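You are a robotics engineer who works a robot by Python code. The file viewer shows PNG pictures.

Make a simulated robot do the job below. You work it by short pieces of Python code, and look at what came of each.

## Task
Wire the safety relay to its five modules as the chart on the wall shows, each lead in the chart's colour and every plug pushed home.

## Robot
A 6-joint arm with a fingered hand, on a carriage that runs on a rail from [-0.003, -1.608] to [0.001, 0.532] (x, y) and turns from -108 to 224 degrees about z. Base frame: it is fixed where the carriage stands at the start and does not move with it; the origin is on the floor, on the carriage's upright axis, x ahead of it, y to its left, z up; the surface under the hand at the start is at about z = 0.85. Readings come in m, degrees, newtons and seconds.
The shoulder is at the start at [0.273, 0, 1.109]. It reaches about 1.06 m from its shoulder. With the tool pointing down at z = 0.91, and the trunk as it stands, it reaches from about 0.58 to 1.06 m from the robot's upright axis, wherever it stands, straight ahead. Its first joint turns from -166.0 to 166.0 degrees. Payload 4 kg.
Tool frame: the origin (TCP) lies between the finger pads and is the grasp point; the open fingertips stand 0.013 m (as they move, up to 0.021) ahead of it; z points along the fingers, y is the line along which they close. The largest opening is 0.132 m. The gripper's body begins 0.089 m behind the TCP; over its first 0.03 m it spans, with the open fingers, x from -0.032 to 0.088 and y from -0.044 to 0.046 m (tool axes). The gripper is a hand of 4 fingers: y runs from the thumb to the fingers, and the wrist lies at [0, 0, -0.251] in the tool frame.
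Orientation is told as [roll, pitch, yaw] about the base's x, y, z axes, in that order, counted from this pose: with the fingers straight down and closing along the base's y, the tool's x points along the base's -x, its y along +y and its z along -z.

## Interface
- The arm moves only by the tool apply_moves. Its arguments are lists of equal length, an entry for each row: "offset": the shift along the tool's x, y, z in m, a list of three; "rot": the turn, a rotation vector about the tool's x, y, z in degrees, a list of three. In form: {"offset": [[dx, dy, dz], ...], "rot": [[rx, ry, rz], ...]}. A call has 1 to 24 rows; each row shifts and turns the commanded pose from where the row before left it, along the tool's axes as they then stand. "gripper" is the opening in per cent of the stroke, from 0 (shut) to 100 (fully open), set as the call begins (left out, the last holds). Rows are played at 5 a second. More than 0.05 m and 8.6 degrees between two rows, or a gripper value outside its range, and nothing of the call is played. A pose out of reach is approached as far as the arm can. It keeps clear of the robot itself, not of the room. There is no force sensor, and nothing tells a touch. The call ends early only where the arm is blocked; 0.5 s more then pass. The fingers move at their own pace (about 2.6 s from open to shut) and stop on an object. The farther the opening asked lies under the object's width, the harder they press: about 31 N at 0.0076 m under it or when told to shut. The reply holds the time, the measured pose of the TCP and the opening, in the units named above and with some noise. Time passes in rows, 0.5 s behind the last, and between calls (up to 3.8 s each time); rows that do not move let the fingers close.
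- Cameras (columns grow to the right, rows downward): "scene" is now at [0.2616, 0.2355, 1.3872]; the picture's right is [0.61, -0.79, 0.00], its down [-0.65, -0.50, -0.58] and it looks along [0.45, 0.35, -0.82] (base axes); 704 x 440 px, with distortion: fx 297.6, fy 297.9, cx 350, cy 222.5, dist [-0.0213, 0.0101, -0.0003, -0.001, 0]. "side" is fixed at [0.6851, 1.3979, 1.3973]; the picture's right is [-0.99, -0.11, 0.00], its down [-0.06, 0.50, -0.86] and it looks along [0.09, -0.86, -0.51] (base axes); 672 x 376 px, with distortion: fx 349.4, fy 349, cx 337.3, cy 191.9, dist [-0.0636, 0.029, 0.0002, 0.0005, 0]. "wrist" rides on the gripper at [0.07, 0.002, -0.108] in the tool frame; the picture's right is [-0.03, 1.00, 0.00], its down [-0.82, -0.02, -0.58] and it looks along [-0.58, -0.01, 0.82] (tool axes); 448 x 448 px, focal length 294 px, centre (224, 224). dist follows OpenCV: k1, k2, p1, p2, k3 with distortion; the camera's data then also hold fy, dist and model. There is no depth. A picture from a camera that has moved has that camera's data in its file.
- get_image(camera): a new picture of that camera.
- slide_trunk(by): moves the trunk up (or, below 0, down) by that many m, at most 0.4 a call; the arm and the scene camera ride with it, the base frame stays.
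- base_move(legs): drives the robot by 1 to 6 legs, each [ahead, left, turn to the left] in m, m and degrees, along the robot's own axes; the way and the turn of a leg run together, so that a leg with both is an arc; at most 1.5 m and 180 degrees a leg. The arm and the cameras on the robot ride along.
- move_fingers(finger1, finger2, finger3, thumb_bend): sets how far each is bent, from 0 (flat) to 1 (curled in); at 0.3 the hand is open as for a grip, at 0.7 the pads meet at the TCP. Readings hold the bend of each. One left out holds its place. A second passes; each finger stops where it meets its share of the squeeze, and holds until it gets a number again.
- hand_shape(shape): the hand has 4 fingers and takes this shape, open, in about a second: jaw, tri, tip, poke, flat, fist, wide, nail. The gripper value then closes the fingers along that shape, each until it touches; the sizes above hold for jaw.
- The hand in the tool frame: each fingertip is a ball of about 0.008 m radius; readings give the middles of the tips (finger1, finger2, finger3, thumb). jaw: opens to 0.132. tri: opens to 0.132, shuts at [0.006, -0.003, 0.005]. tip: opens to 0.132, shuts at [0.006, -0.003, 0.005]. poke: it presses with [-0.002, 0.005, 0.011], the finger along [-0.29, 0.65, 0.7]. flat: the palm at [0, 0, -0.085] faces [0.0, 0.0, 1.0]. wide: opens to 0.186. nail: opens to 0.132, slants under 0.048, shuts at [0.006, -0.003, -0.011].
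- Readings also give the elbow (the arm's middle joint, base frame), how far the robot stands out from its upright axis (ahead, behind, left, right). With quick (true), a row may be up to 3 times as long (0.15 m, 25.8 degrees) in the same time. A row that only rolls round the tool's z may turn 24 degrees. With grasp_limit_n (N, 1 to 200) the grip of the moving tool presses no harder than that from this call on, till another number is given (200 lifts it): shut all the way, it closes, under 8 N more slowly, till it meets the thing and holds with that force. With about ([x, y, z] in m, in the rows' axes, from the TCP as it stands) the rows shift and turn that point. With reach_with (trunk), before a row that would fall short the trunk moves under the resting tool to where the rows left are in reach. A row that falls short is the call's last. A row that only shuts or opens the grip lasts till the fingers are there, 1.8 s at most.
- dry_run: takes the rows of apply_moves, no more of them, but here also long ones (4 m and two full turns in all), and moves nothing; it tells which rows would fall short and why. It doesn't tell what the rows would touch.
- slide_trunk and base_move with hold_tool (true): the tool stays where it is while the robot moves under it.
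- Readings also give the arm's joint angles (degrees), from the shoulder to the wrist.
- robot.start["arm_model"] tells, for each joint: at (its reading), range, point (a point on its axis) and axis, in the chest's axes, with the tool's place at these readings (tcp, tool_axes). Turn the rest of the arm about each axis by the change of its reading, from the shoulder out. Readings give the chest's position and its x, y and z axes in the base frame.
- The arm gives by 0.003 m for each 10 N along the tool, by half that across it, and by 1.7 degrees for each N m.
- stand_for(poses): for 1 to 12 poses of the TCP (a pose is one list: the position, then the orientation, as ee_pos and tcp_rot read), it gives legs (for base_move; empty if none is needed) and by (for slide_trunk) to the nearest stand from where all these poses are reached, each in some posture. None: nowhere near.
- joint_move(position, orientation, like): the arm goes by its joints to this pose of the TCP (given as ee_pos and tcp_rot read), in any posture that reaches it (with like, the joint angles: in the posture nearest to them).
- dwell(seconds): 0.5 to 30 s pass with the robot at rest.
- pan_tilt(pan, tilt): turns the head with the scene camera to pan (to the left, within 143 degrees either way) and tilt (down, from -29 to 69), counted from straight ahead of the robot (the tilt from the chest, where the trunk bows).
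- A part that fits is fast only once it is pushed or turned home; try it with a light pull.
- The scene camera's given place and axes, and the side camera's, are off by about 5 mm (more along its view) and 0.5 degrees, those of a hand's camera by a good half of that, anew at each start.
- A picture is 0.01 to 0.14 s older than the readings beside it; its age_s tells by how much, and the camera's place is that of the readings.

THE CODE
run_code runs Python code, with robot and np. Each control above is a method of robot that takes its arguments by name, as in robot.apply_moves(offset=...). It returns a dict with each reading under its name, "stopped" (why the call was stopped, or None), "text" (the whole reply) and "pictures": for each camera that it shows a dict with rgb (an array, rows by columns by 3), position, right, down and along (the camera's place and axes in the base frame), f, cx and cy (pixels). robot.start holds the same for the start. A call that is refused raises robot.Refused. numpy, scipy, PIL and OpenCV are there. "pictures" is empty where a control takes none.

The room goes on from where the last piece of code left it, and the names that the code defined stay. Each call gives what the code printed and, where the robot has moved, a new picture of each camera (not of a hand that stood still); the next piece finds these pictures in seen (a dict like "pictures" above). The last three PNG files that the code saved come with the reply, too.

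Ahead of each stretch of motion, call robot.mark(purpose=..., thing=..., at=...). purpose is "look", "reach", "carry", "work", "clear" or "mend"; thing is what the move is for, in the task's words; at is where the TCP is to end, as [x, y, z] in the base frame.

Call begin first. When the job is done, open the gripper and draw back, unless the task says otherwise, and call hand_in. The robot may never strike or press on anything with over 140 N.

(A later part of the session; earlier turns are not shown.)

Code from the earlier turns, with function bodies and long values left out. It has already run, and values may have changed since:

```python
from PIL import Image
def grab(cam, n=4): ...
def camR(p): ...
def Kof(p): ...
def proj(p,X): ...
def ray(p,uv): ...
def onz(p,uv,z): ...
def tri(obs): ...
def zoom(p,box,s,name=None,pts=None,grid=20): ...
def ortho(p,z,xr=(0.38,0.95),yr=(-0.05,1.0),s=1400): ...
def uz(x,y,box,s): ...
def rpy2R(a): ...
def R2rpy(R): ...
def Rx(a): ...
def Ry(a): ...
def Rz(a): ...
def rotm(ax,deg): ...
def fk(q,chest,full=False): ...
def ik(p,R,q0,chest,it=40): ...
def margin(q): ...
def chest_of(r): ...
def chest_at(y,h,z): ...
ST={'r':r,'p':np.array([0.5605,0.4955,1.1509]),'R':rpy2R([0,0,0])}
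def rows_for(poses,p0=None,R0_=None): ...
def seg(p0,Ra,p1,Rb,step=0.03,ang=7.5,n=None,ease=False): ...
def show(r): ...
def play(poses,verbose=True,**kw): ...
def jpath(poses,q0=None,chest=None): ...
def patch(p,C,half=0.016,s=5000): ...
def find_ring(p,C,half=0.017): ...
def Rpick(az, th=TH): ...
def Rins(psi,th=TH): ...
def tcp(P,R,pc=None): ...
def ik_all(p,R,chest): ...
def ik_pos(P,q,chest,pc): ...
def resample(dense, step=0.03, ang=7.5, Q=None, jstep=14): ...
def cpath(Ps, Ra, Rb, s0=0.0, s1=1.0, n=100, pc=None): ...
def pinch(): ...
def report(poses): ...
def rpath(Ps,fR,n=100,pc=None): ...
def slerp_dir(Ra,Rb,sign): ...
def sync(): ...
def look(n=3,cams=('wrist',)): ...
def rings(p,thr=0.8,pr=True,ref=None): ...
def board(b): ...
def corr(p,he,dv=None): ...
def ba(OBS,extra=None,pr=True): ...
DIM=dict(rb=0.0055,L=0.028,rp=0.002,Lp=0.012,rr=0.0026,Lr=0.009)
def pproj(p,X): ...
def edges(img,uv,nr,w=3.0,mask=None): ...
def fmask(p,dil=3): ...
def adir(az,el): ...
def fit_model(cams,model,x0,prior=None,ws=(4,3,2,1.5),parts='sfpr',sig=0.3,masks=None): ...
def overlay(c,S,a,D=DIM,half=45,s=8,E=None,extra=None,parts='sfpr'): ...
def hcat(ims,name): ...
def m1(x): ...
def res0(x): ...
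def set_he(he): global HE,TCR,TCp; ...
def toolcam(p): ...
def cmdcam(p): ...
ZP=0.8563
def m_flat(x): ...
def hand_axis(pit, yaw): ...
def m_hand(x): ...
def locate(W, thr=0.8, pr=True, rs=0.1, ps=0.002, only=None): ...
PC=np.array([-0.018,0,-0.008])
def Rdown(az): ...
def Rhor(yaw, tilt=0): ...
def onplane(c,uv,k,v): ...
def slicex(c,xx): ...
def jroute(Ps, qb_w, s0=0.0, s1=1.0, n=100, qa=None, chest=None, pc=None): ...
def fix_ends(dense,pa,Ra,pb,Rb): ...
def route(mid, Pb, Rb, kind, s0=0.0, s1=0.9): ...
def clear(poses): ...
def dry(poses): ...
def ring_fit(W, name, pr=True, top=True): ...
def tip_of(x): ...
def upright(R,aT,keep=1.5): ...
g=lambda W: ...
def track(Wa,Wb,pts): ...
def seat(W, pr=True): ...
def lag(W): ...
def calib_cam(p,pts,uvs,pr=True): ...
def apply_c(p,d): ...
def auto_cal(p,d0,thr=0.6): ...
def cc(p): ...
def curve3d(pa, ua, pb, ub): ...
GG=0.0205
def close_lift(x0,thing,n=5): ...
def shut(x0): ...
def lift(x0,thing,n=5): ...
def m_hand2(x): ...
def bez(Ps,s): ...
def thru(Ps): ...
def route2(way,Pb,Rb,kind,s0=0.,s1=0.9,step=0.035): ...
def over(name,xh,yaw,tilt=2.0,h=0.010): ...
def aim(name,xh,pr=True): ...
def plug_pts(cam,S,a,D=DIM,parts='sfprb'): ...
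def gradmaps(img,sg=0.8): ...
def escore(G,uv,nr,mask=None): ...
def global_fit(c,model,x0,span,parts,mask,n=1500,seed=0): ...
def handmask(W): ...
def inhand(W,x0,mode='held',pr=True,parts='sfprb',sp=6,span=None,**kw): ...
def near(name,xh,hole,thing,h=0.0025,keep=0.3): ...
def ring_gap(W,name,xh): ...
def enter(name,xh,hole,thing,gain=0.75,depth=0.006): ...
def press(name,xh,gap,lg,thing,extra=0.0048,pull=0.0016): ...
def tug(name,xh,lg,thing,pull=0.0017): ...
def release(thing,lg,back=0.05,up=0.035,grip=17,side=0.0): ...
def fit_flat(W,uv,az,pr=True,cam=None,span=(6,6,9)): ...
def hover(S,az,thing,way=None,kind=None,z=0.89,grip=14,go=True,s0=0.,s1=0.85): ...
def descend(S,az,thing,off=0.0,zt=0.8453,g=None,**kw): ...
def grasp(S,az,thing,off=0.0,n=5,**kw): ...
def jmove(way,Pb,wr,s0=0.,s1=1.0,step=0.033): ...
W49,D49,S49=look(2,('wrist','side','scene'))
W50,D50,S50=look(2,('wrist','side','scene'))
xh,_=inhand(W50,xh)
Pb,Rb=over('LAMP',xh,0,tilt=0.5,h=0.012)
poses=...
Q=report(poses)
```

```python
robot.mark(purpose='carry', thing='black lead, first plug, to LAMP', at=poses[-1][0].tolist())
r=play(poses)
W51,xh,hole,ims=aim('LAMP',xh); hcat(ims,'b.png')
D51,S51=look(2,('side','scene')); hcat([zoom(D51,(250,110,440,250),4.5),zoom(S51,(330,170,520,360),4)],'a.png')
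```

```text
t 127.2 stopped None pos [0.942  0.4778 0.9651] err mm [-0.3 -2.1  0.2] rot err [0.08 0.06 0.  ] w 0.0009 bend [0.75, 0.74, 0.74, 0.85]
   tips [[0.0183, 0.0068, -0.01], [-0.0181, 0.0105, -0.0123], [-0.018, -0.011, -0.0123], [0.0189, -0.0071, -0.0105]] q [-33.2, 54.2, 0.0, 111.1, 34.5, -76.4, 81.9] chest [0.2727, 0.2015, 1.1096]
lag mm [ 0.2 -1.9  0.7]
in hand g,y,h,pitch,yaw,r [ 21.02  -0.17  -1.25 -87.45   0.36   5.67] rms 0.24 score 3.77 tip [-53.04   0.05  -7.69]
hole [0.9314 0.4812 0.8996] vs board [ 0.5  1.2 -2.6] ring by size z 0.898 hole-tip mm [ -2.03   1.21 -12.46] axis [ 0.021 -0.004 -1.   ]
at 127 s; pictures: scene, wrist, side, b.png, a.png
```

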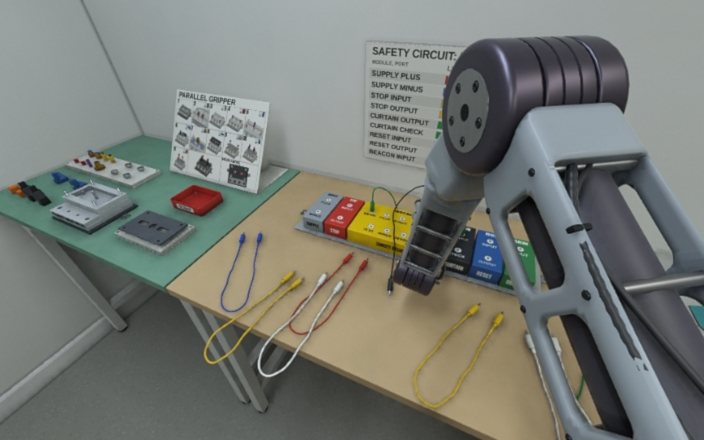

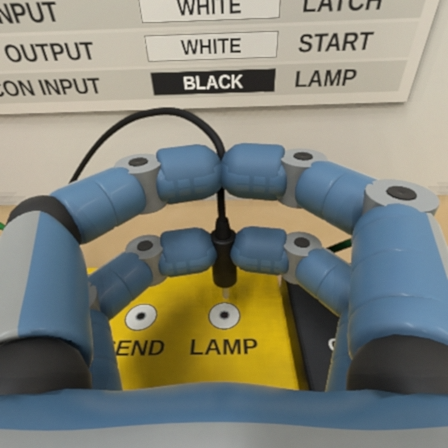

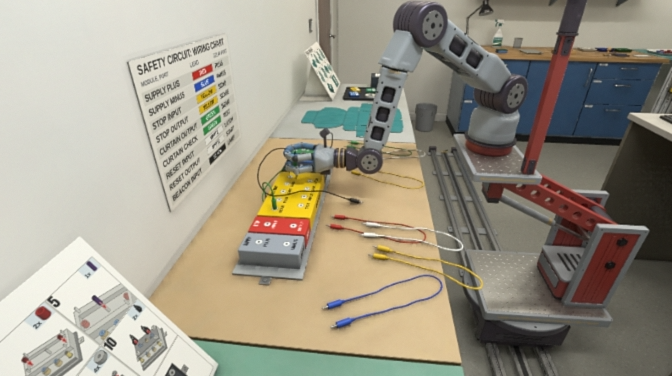

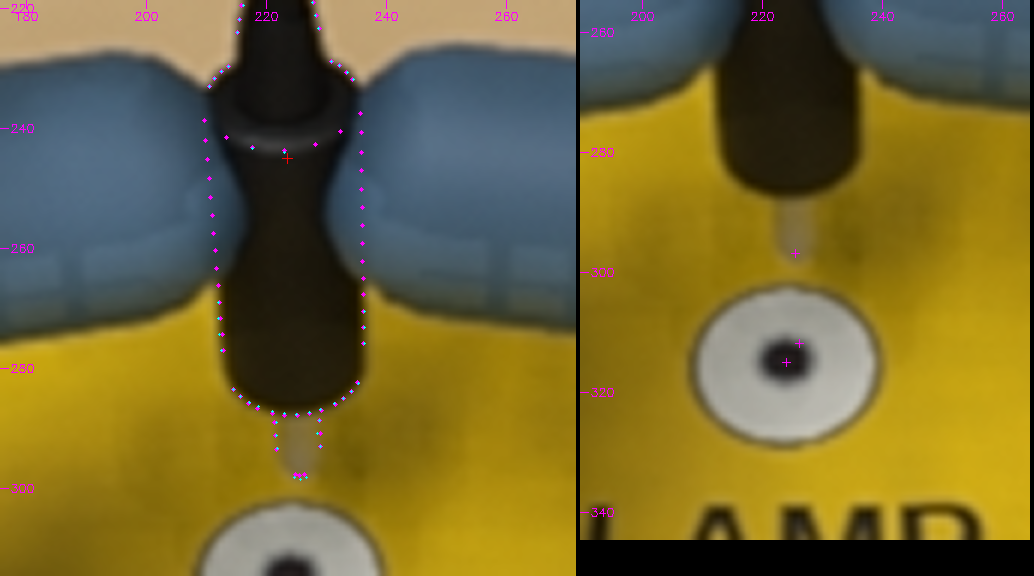

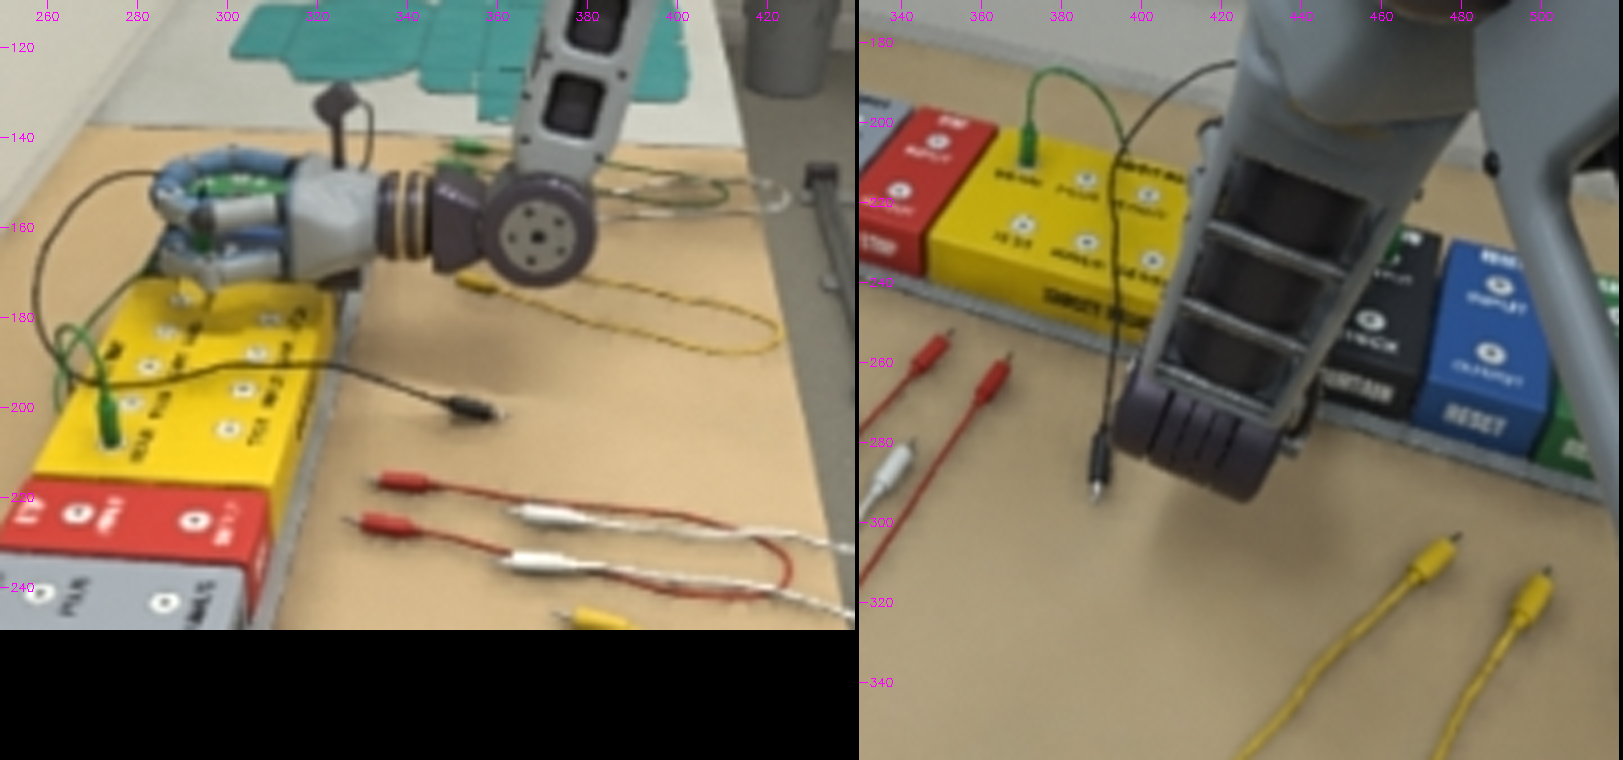

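```python
def plug_in(name,xh,hole,thing,skip_near=False):
    ims_all=[]
    if not skip_near:
        W,xh,hole,ims=near(name,xh,hole,thing+', to '+name); ims_all.append(ims[1])
    tipT,aT=tip_of(xh); d=hole-(ST['p']+ST['R']@tipT)
    if np.linalg.norm(d[:2])>0.003: hcat(ims,'a.png'); print('too far off, stopped'); return xh,None,hole
    t=thing+' into '+name
    W,x2,gap,lg,ims=enter(name,xh,hole,t); ims_all.append(ims[1])
    if not(gap<0.012 and lg[2]<3.2 and abs(x2[3]-xh[3])<4 and abs(x2[0]-xh[0])<1.5):
        hcat(ims_all+[ims[0]],'a.png'); print('NOT entered?'); return x2,None,hole
    W,x2,gap,lg,ims=press(name,x2,gap,lg,t); ims_all.append(ims[1])
    if gap>0.001: hcat(ims_all,'a.png'); print('NOT home'); return x2,lg,hole
    W,x2,gap,lg,ims=tug(name,x2,lg,t); ims_all[-1]=ims[1]; hcat(ims_all,'a.png')
    print('HOME' if gap<0.001 and lg[2]<-0.5 else 'check the pull'); return x2,lg,hole
xh,lg,hole=plug_in('LAMP',xh,hole,'black plug')
```

```text
t 128.2 stopped None pos [0.9424 0.4797 0.954 ] err mm [ 0.7 -1.2 -0.7] rot err [ 0.01 -0.07  0.1 ] w 0.0009 bend [0.75, 0.74, 0.74, 0.85]
   tips [[0.0183, 0.0068, -0.01], [-0.0181, 0.0105, -0.0123], [-0.018, -0.011, -0.0123], [0.0189, -0.0071, -0.0105]] q [-33.5, 54.8, 0.0, 110.7, 34.9, -75.2, 82.1] chest [0.2728, 0.2016, 1.1095]
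lag mm [ 0.5 -0.3 -0.1]
in hand g,y,h,pitch,yaw,r [ 21.    -0.17  -1.25 -87.45   0.32   5.66] rms 0.39 score 3.47 tip [-53.02   0.02  -7.69]
hole [0.9319 0.4802 0.8996] vs board [ 1.   0.2 -2.6] ring by size z 0.8991 hole-tip mm [ 0.52 -1.05 -2.52] axis [-0.005  0.001 -1.   ]
t 129.7 stopped None pos [0.9424 0.4797 0.9475] err mm [ 0.3 -0.4  1.3] rot err [ 0.02 -0.08 -0.1 ] w 0.0009 bend [0.75, 0.74, 0.74, 0.85]
   tips [[0.0183, 0.0068, -0.01], [-0.0181, 0.0105, -0.0123], [-0.018, -0.011, -0.0123], [0.0189, -0.0071, -0.0105]] q [-33.4, 55.7, 0.0, 110.4, 34.8, -75.6, 82.5] chest [0.2727, 0.2015, 1.1096]
lag mm [ 0.  -0.6  1.2]
in hand g,y,h,pitch,yaw,r [ 20.94  -0.11  -1.25 -87.91   0.42   5.71] rms 0.13 score 3.74 tip [-52.96   0.15  -7.97]
gap shoulder-ring mm 8.8 side 0.0 score 33.8
t 131.2 stopped None pos [0.9416 0.4802 0.9388] err mm [-0.5  0.1  5.4] rot err [ 0.1  -0.19 -0.1 ] w 0.0 bend [0.75, 0.74, 0.74, 0.85]
   tips [[0.0183, 0.0068, -0.01], [-0.0181, 0.0105, -0.0123], [-0.018, -0.011, -0.0123], [0.0187, -0.006, -0.0109]] q [-33.4, 56.9, 0.0, 109.8, 34.7, -76.3, 83.0] chest [0.2722, 0.2012, 1.1102]
lag mm [ 0.2 -0.2  6.1]
in hand g,y,h,pitch,yaw,r [ 20.83   0.07  -1.25 -88.16   0.77   5.72] rms 0.18 score 3.54 tip [-52.85   0.53  -8.13]
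gap shoulder-ring mm 0.0 side 0.0 score 29.0
t 132.0 stopped None pos [0.9413 0.4802 0.9392] err mm [-0.8  0.1 -2. ] rot err [-0.03  0.03  0.1 ] w 0.0 bend [0.75, 0.74, 0.74, 0.85]
   tips [[0.0183, 0.0068, -0.01], [-0.0181, 0.0105, -0.0123], [-0.018, -0.011, -0.0123], [0.0187, -0.006, -0.0109]] q [-33.4, 56.7, 0.0, 110.0, 34.7, -76.1, 82.8] chest [0.2732, 0.2014, 1.1087]
lag mm [-0.  -0.1 -2.1]
in hand g,y,h,pitch,yaw,r [ 21.     0.03  -1.25 -87.51   0.54   5.71] rms 0.21 score 3.56 tip [-53.02   0.36  -7.73]
gap shoulder-ring mm 0.0 side 0.0 score 28.6
HOME
at 132 s; pictures: scene, wrist, side, a.png
```

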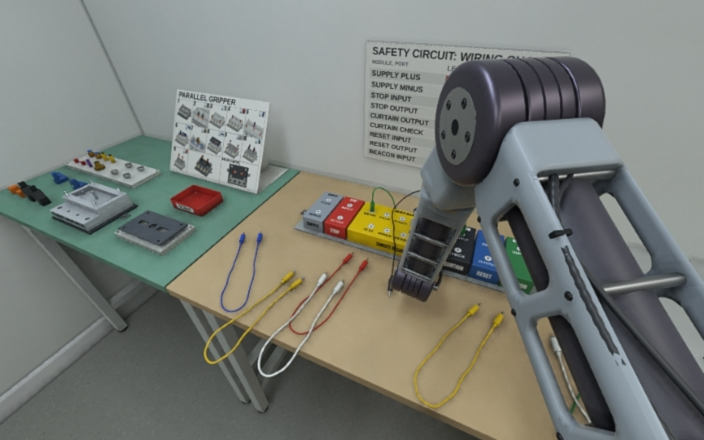

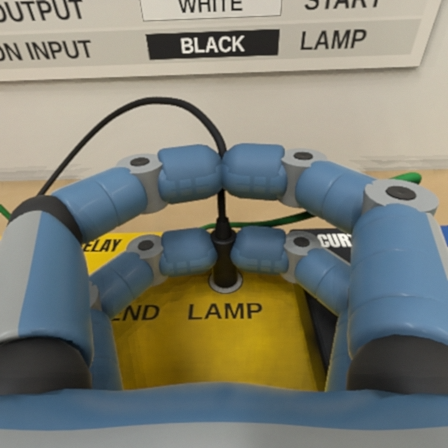

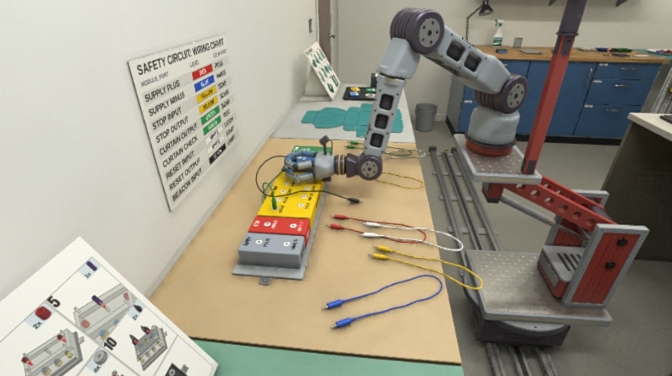

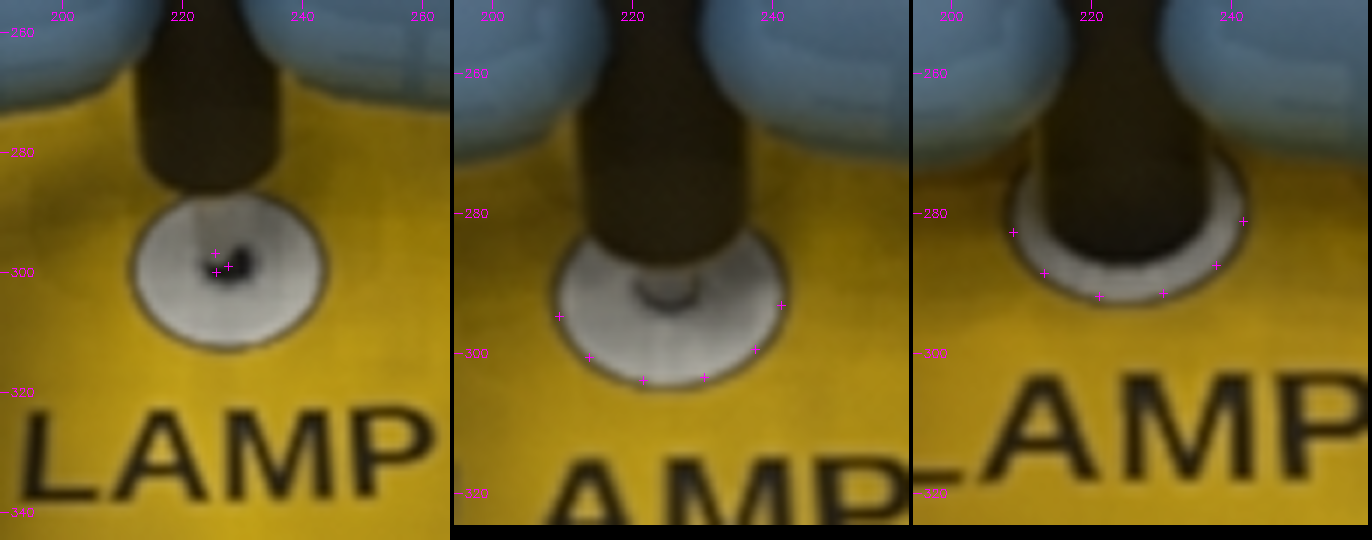

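```python
W52,D52,S52=release('black plug in LAMP',lg,back=0.045,up=0.04,grip=14)
def peek(S,D,P,name='b.png',half=28):
    us=proj(cc(S),P)[0]; ud=proj(cc(D),P)[0]
    hcat([zoom(S,(us[0]-half,us[1]-half,us[0]+half,us[1]+half),12,grid=10),zoom(D,(ud[0]-half,ud[1]-half,ud[0]+half,ud[1]+half),12,grid=10)],name)
peek(S52,D52,[0.74,0.54,0.86])
```

```text
t 133.9 stopped None pos [0.8964 0.4786 0.9784] err mm [-0.7 -1.5 -0.7] rot err [ 0.02 -0.08  0.1 ] w 0.0196 bend [0.7, 0.7, 0.7, 0.54]
   tips [[0.018, 0.0171, -0.0111], [-0.018, 0.0183, -0.0105], [-0.0181, -0.0183, -0.0112], [0.0187, -0.0181, -0.011]] q [-36.4, 49.9, 0.0, 118.8, 37.5, -78.1, 83.5] chest [0.273, 0.2013, 1.1088]
at 134 s; pictures: scene, wrist, side, a.png, b.png
```

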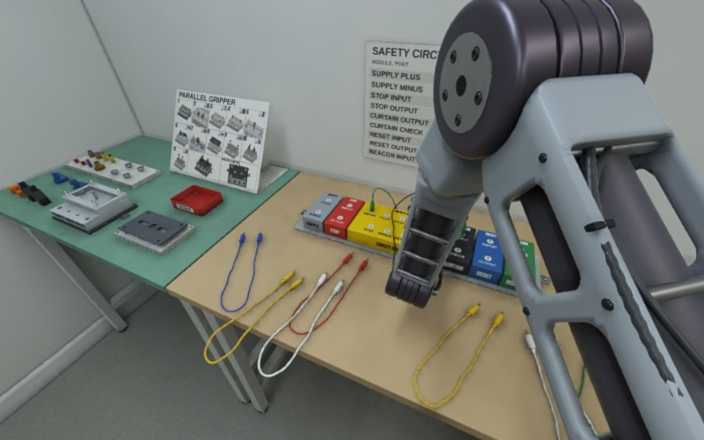

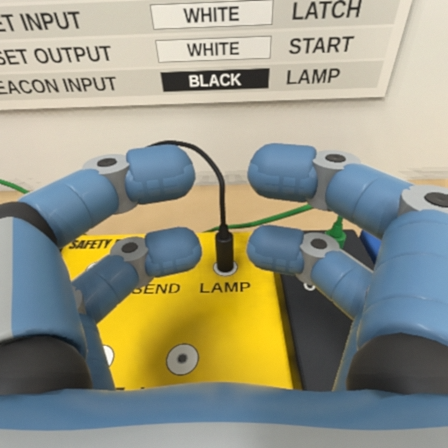

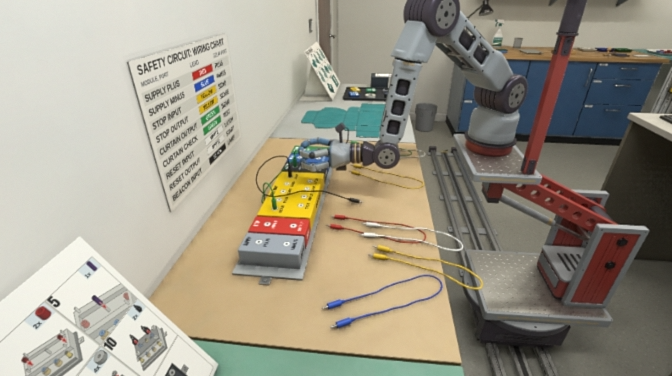

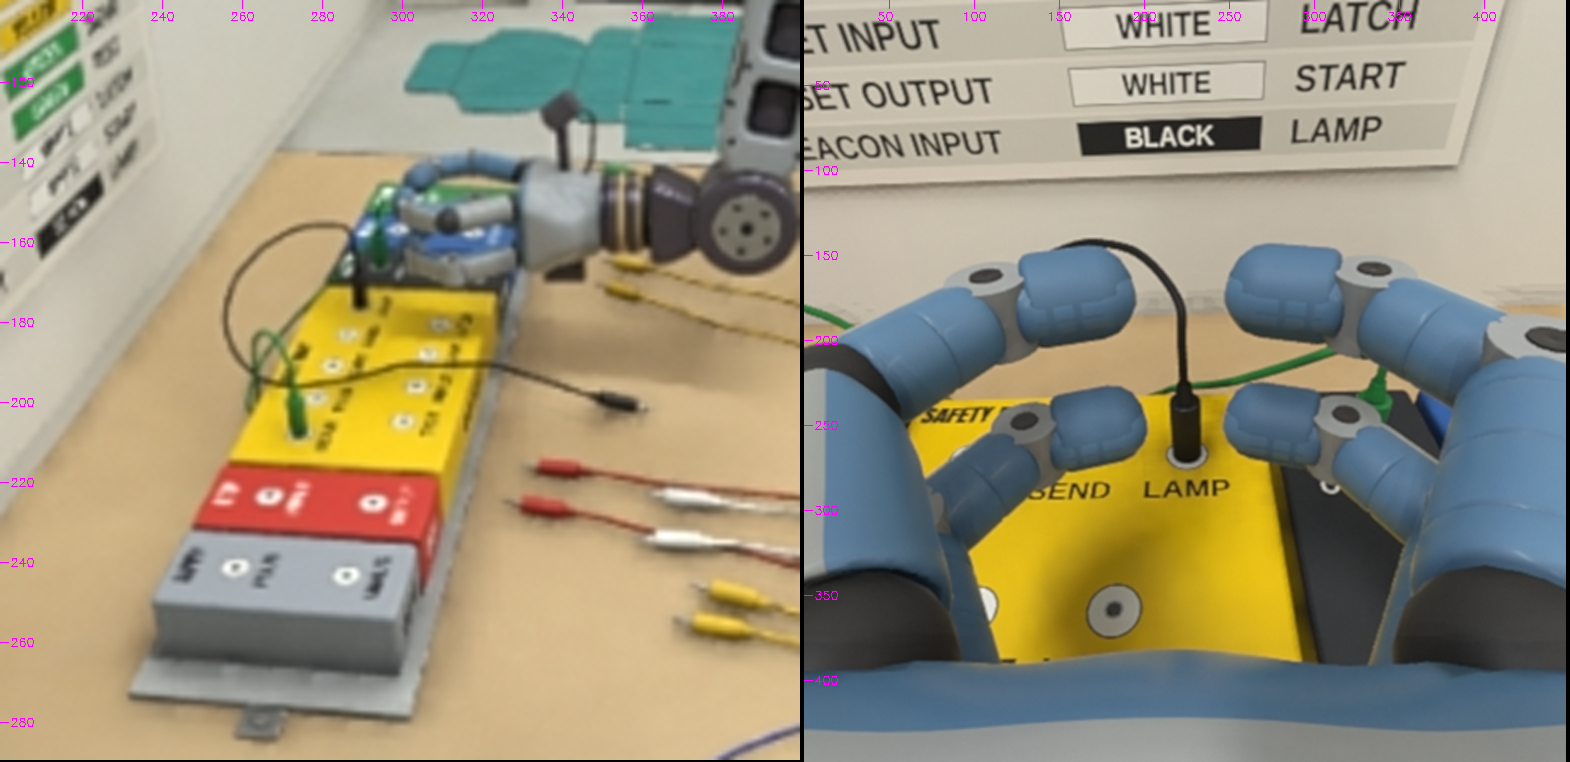

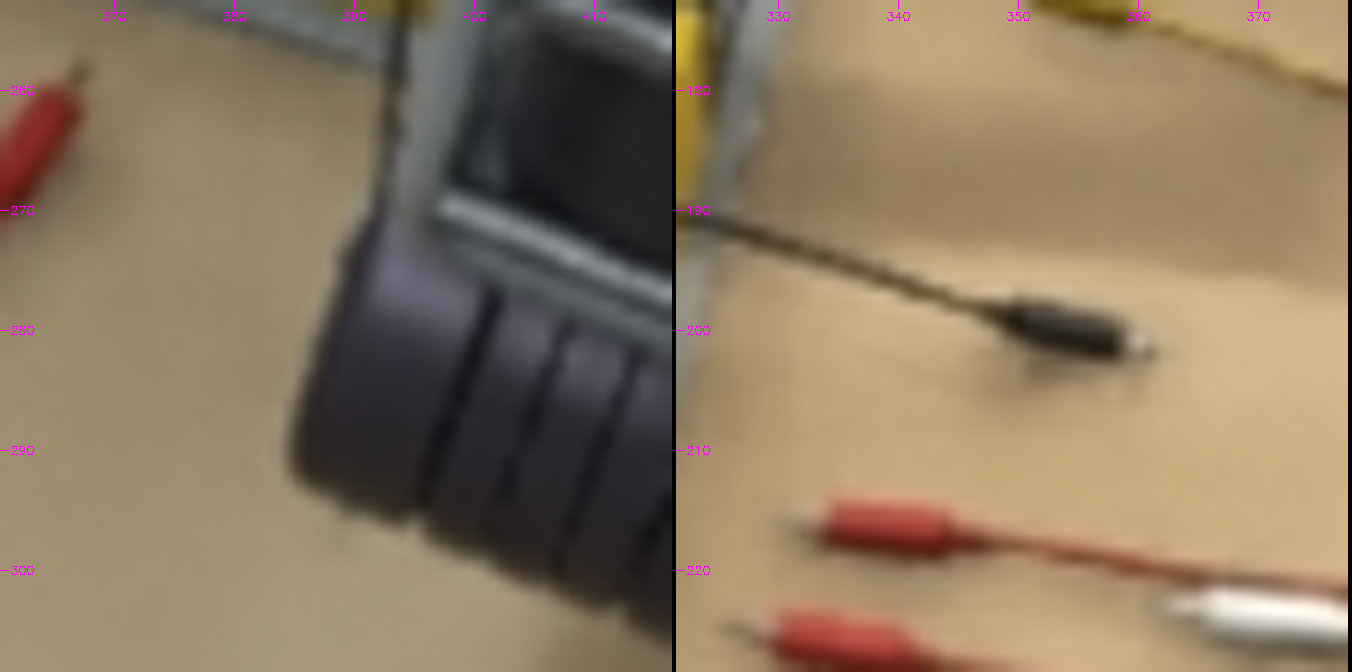

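```python
ZT=0.8505
def m_tilt(x):   # x, y of the shoulder (mm), azimuth, elevation; resting on the table
    a=adir(x[2],x[3]); e=np.radians(x[3])
    z=max(DIM['rb']*np.cos(e)+max(0,DIM['L']*np.sin(e)), 0.0012-(DIM['Lp']-0.0012)*np.sin(e))
    return np.r_[x[0]*1e-3,x[1]*1e-3,ZT+z],a,DIM
def fit_tilt(cams,x0,span=(6,6,12,10),pr=True,name='b.png'):
    Gs=[gradmaps(c['rgb'],0.8 if c['cam']=='wrist' else 0.5) for c in cams]; masks=[c.get('mask') for c in cams]
    rng=np.random.default_rng(0); x0=np.array(x0,float); span=np.array(span,float)
    def f(x): return sum((1.0 if c['cam']=='wrist' else 0.6)*escore(G,*plug_pts(c,*m_tilt(x),parts='sfprb' if c['cam']=='wrist' else 'sfb')[:2],m) for c,G,m in zip(cams,Gs,masks))-0.04*np.sum(((x-x0)/span)**2)
    Xs=x0+span*rng.uniform(-1,1,(700,4)); F=np.array([f(x) for x in Xs])
    for k in (0.25,0.12,0.05):
        top=Xs[np.argsort(-F)[:8]]; Xn=top[rng.integers(0,8,220)]+k*span*rng.normal(size=(220,4)); Xs=np.r_[Xs,Xn]; F=np.r_[F,[f(x) for x in Xn]]
    x=Xs[F.argmax()]; wc=[c for c in cams if c['cam']=='wrist']
    if wc:
        xs=x.copy(); x,sd,rms,E=fit_model(wc,m_tilt,x,prior=lambda y:(y[3]-xs[3])/3,ws=(1.5,1.25),parts='sfprb',masks=[c.get('mask') for c in wc])
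    if pr: print('plug x,y,az,el',x.round(2),'score',F.max().round(2))
    S,a,_=m_tilt(x)
    if name: hcat([overlay(c,S,a,half=50 if c['cam']=='wrist' else 20,s=6 if c['cam']=='wrist' else 15,parts='sfprb') for c in cams],name)
    return x
print(tri([(cc(S51),uz(1098,484,(330+0-860/4,170),4)),(cc(D52),np.array([358.7,201.0]))]))
Sg=onz(cc(D52),[358.7,201.0],ZP)[0]; print(Sg)
xp=fit_tilt([cc(S51),cc(D52)],[Sg[0]*1e3,Sg[1]*1e3,198,-12],span=(8,10,15,10))
```

```text
(array([0.7162, 0.5313, 0.8572]), [array([ 0.1, -0.2]), array([0.1, 0.1])])
[0.7168 0.5291 0.8563]
plug x,y,az,el [717.06 531.2  199.91 -21.88] score 5.46
at 134 s; pictures: b.png
```

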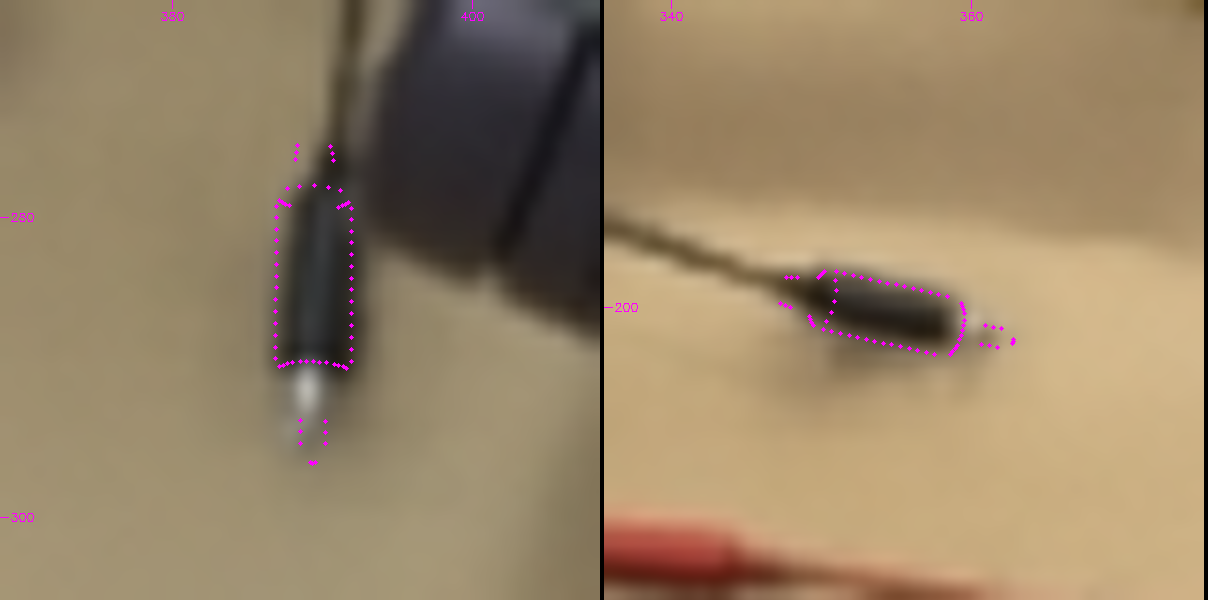

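```python
def Rgr(az,el): return Rz(az)@Ry(-el)@Rdown(0)
def hover3(xp,thing,way,kind='pos',h=0.034,grip=None,go=True,s0=0.,s1=0.85,el_hand=None,span=(6,6,12,8),usefix=True):
    S,a,_=m_tilt(xp); Rb=Rgr(xp[2],xp[3] if el_hand is None else el_hand); Pb=S-GG*a-h*Rb[:,2]
    poses,sol=route2(way,Pb,Rb,kind,s0,s1); Q=report(poses); clear(poses)
    if not go: print(Q[::3].round(0)); dry(poses); return poses
    robot.mark(purpose='reach', thing=thing, at=poses[-1][0].tolist())
    play(poses,**({'gripper':grip} if grip is not None else {}))
    W,D=look(3,('wrist','side')); c=cmdcam(W); c['mask']=handmask(W)
    x=fit_tilt([c],xp,span=span,name=None); S,a,_=m_tilt(x); d=cc(D)
    hcat([overlay(c,S,a,half=55,s=6,parts='sfprb'),zoom(W,(40,40,410,390),1.8),overlay(d,S,a,half=20,s=12,parts='sfp')],'a.png'); return W,x
xp=np.array([717,531.2,196,-19.])
hover3(xp,'black lead, second plug',[[0.82,0.49,0.985],[0.74,0.525,0.96]],go=False);
```

```text
13 rows; max ik err 1e-05 min margin 17.3 min|j6| 0.9 max dq [ 2.  5.  0.  4.  6. 10.  5.] q end [-39.  35.   0. 114. -29.  15. 140.]
  wrist x 0.628 0.669 z min 1.006 j1 min -39.0
  clearance mm [ 28  35  42  65 107 109 110 105  97  85  71  46  34] x max 0.892
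[[-36.  48.   0. 120.  36. -75.  85.]
 [-32.  33.   0. 129.  20. -50.  97.]
 [-31.  25.   0. 128.   2. -19. 113.]
 [-36.  28.   0. 118. -17.  10. 128.]
 [-39.  35.   0. 114. -29.  15. 140.]]
every row is in reach
at 134 s; pictures: scene, wrist, side
```

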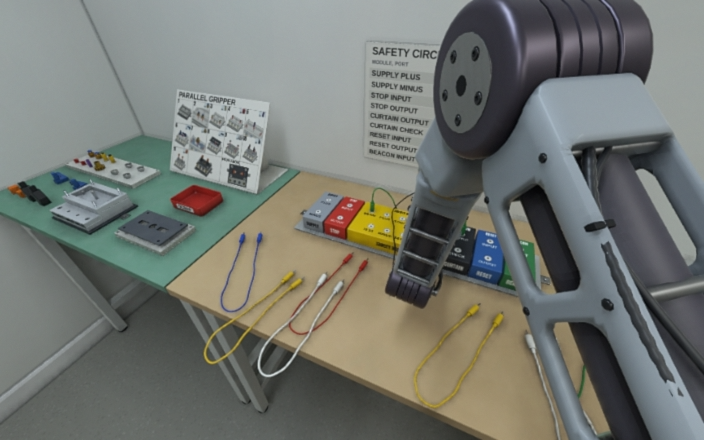

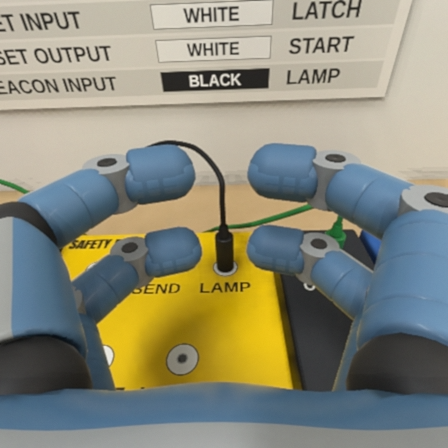

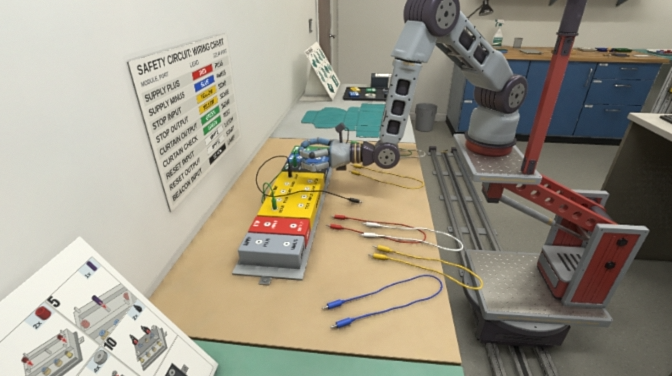

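```python
W53,xp=hover3(xp,'black lead, second plug',[[0.82,0.49,0.985],[0.74,0.525,0.96]])
```

```text
13 rows; max ik err 1e-05 min margin 17.3 min|j6| 0.9 max dq [ 2.  5.  0.  4.  6. 10.  5.] q end [-39.  35.   0. 114. -29.  15. 140.]
  wrist x 0.628 0.669 z min 1.006 j1 min -39.0
  clearance mm [ 28  35  42  65 107 109 110 105  97  85  71  46  34] x max 0.892
t 137.0 stopped None pos [0.7437 0.5373 0.8932] err mm [-0.2 -1.6  0.1] rot err [-0.27  0.24  0.14] w 0.0196 bend [0.7, 0.7, 0.7, 0.54]
   tips [[0.018, 0.0171, -0.0111], [-0.018, 0.0183, -0.0105], [-0.0181, -0.0183, -0.0112], [0.0187, -0.0181, -0.011]] q [-38.5, 35.0, 0.0, 114.2, -29.0, 15.1, 139.7] chest [0.2731, 0.2013, 1.1088]
plug x,y,az,el [717.82 531.02 193.37 -20.66] score 4.74
at 137 s; pictures: scene, wrist, side, a.png
```

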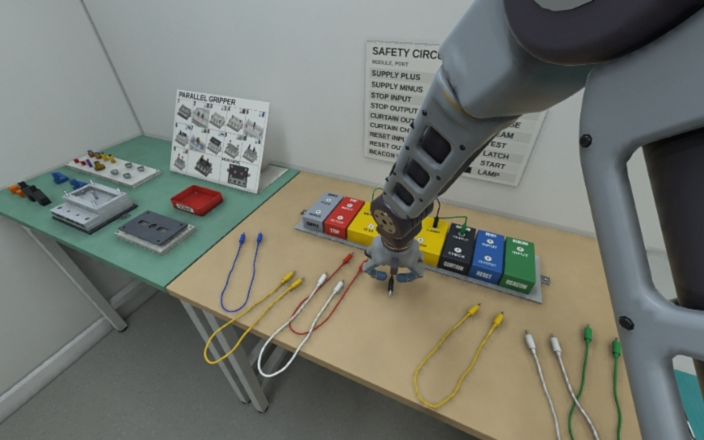

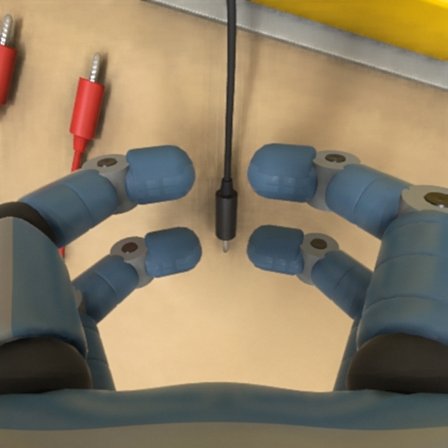

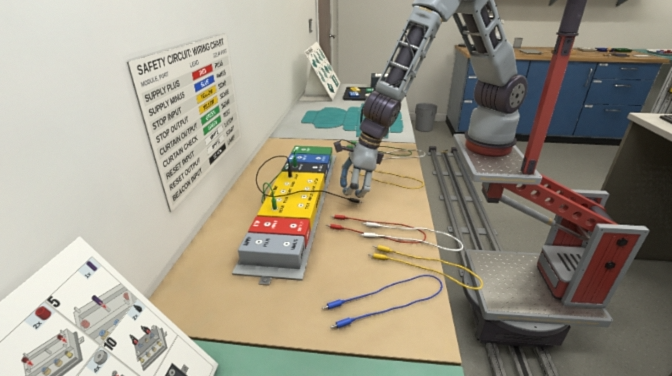

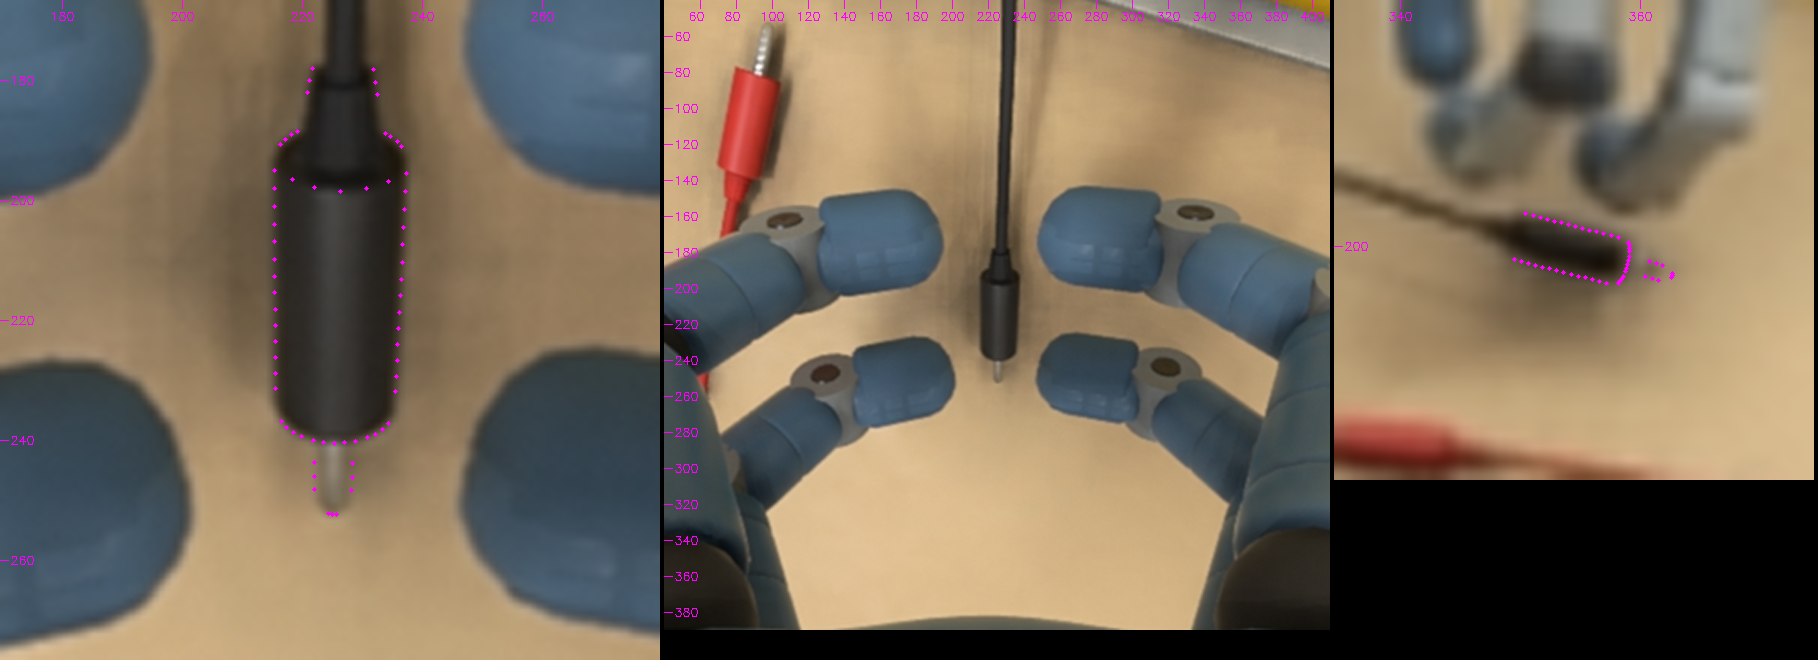

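```python
import inspect
W,D,Sx=look(3,('wrist','side','scene'))
c=cmdcam(W); S,a,_=m_tilt(xp); print(xp,S,a,ST['p'],pinch())
hcat([overlay(c,S,a,half=55,s=6,parts='sfprb'),zoom(W,(0,0,448,448),1.6)],'a.png')
Image.fromarray(ortho(cc(Sx),0.856,(0.45,1.1),(-0.05,1.05),1200)).save('b.png')
zoom(D,(150,60,480,260),4,'c.png')
```

```text
[717.8157 531.0172 193.3677 -20.6554] [0.7178 0.531  0.8562] [-0.9104 -0.2163 -0.3527] [0.7439 0.5389 0.8931] [0.725  0.5335 0.8948]
at 137 s; pictures: a.png, b.png, c.png
```

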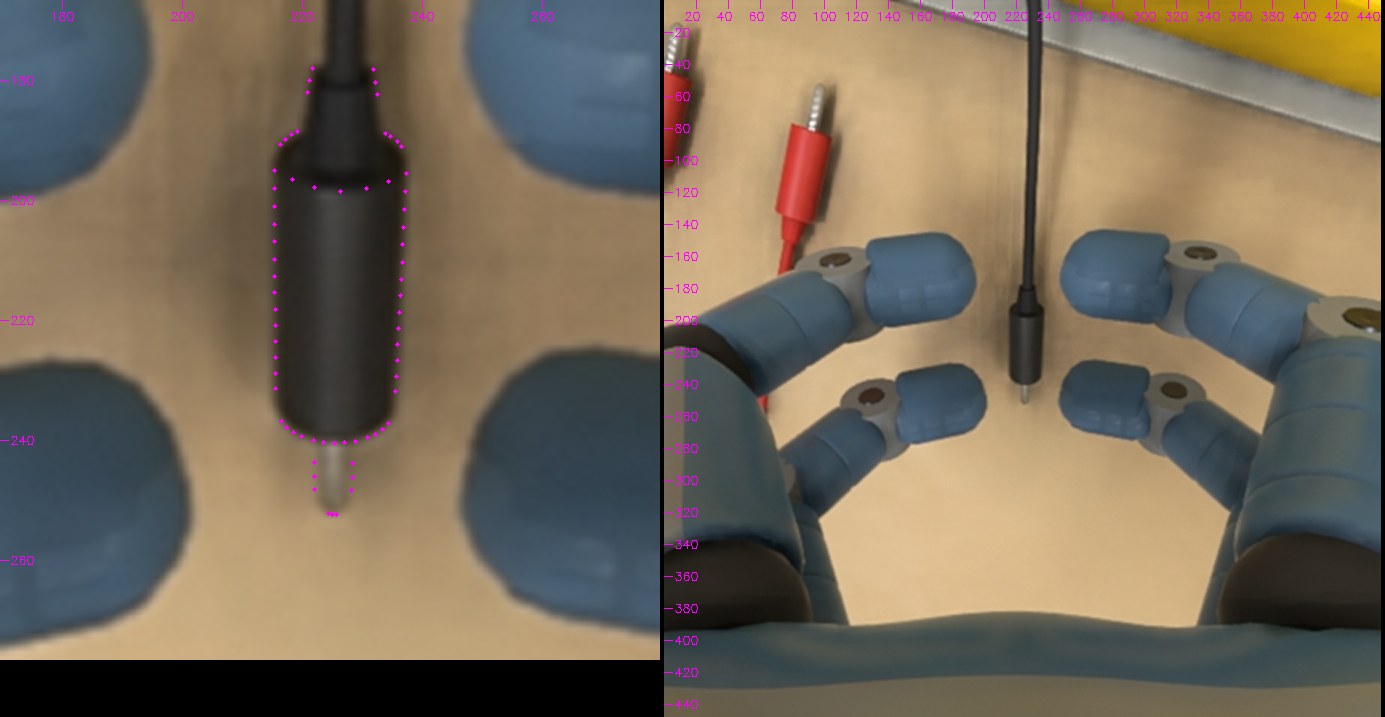

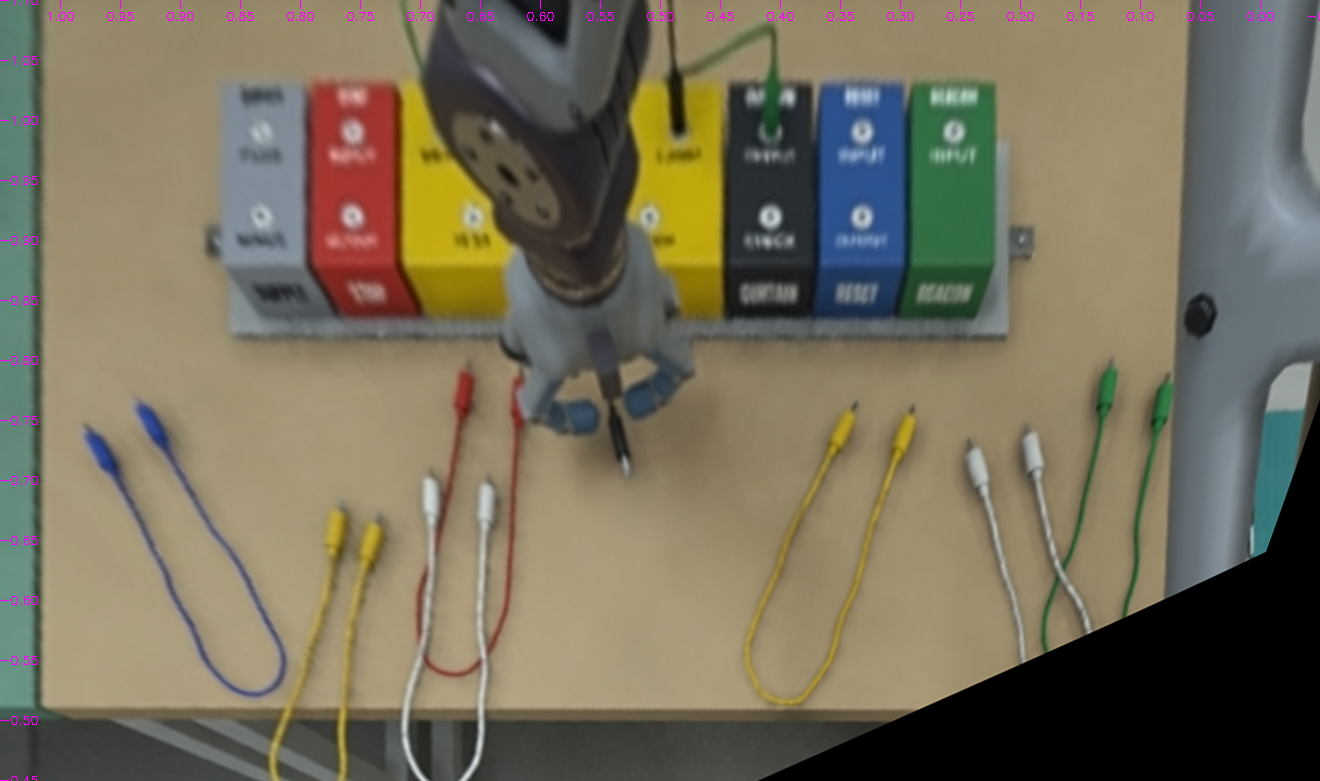

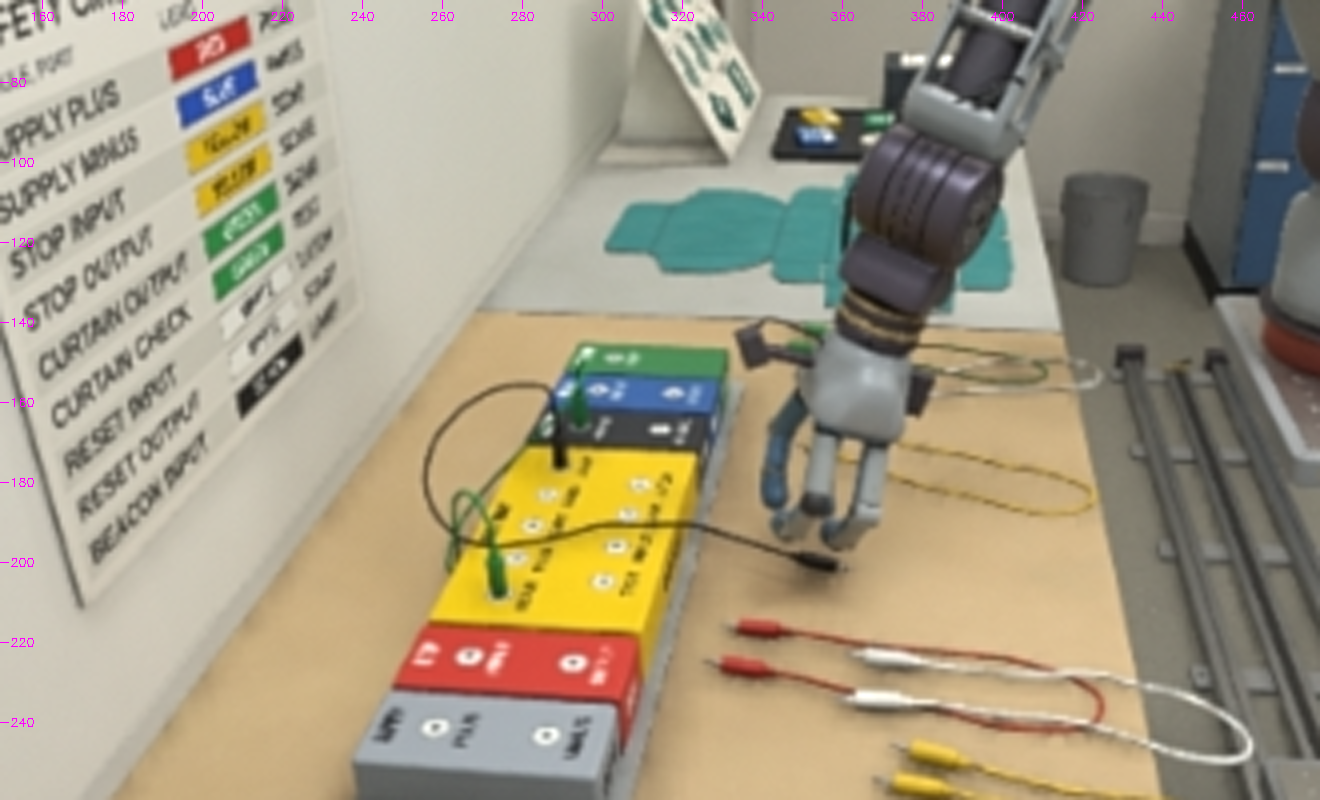

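```python
print(ST['r']['fingertips'])
def descend3(xp,thing,off=0.0,hh=0.0015,g=None,**kw):
    S,a,_=m_tilt(xp); Rb=Rgr(xp[2],xp[3]); Pg=S-(g or GG)*a+hh*Rb[:,2]+off*Rb[:,1]
    if Pg[2]<0.8533: Pg[2]=0.8533
    P0_=pinch(); h=(Pg-P0_)@Rb[:,2]
    poses=resample(cpath([P0_,Pg-(h-0.002)*Rb[:,2],Pg-0.018*Rb[:,2],Pg],ST['R'],Rb,0,0.5),step=0.009)
    robot.mark(purpose='reach', thing=thing, at=poses[-1][0].tolist())
    play(poses,**kw); W=look(2); lg=lag(W)
    x,im=inhand(W,[(g or GG)*1e3,-off*1e3,-1.3,-90,0]); return W,x,im,lg
W,xh,im,lg=descend3(xp,'black lead, second plug')
D=look(2,('side',))
hcat([im,zoom(W,(100,130,350,330),3),zoom(D,(320,160,390,220),9)],'a.png')
```

```text
[[0.018, 0.0171, -0.0111], [-0.018, 0.0183, -0.0105], [-0.0181, -0.0183, -0.0112], [0.0187, -0.0181, -0.011]]
t 138.6 stopped None pos [0.7572 0.5388 0.86  ] err mm [ 1.1 -1.3 -0.9] rot err [0.15 0.19 0.  ] w 0.0196 bend [0.7, 0.7, 0.7, 0.54]
   tips [[0.018, 0.0171, -0.0111], [-0.018, 0.0183, -0.0105], [-0.0181, -0.0183, -0.0112], [0.0187, -0.0181, -0.011]] q [-38.2, 39.5, 0.0, 113.1, -44.5, 12.0, 157.7] chest [0.2731, 0.2013, 1.1088]
lag mm [ 1.9 -1.1 -1.3]
in hand g,y,h,pitch,yaw,r [ 22.9   -0.47  -1.3  -90.65   0.49   5.84] rms 0.24 score 4.08 tip [-54.88  -0.16  -9.72]
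at 139 s; pictures: scene, wrist, side, a.png
```

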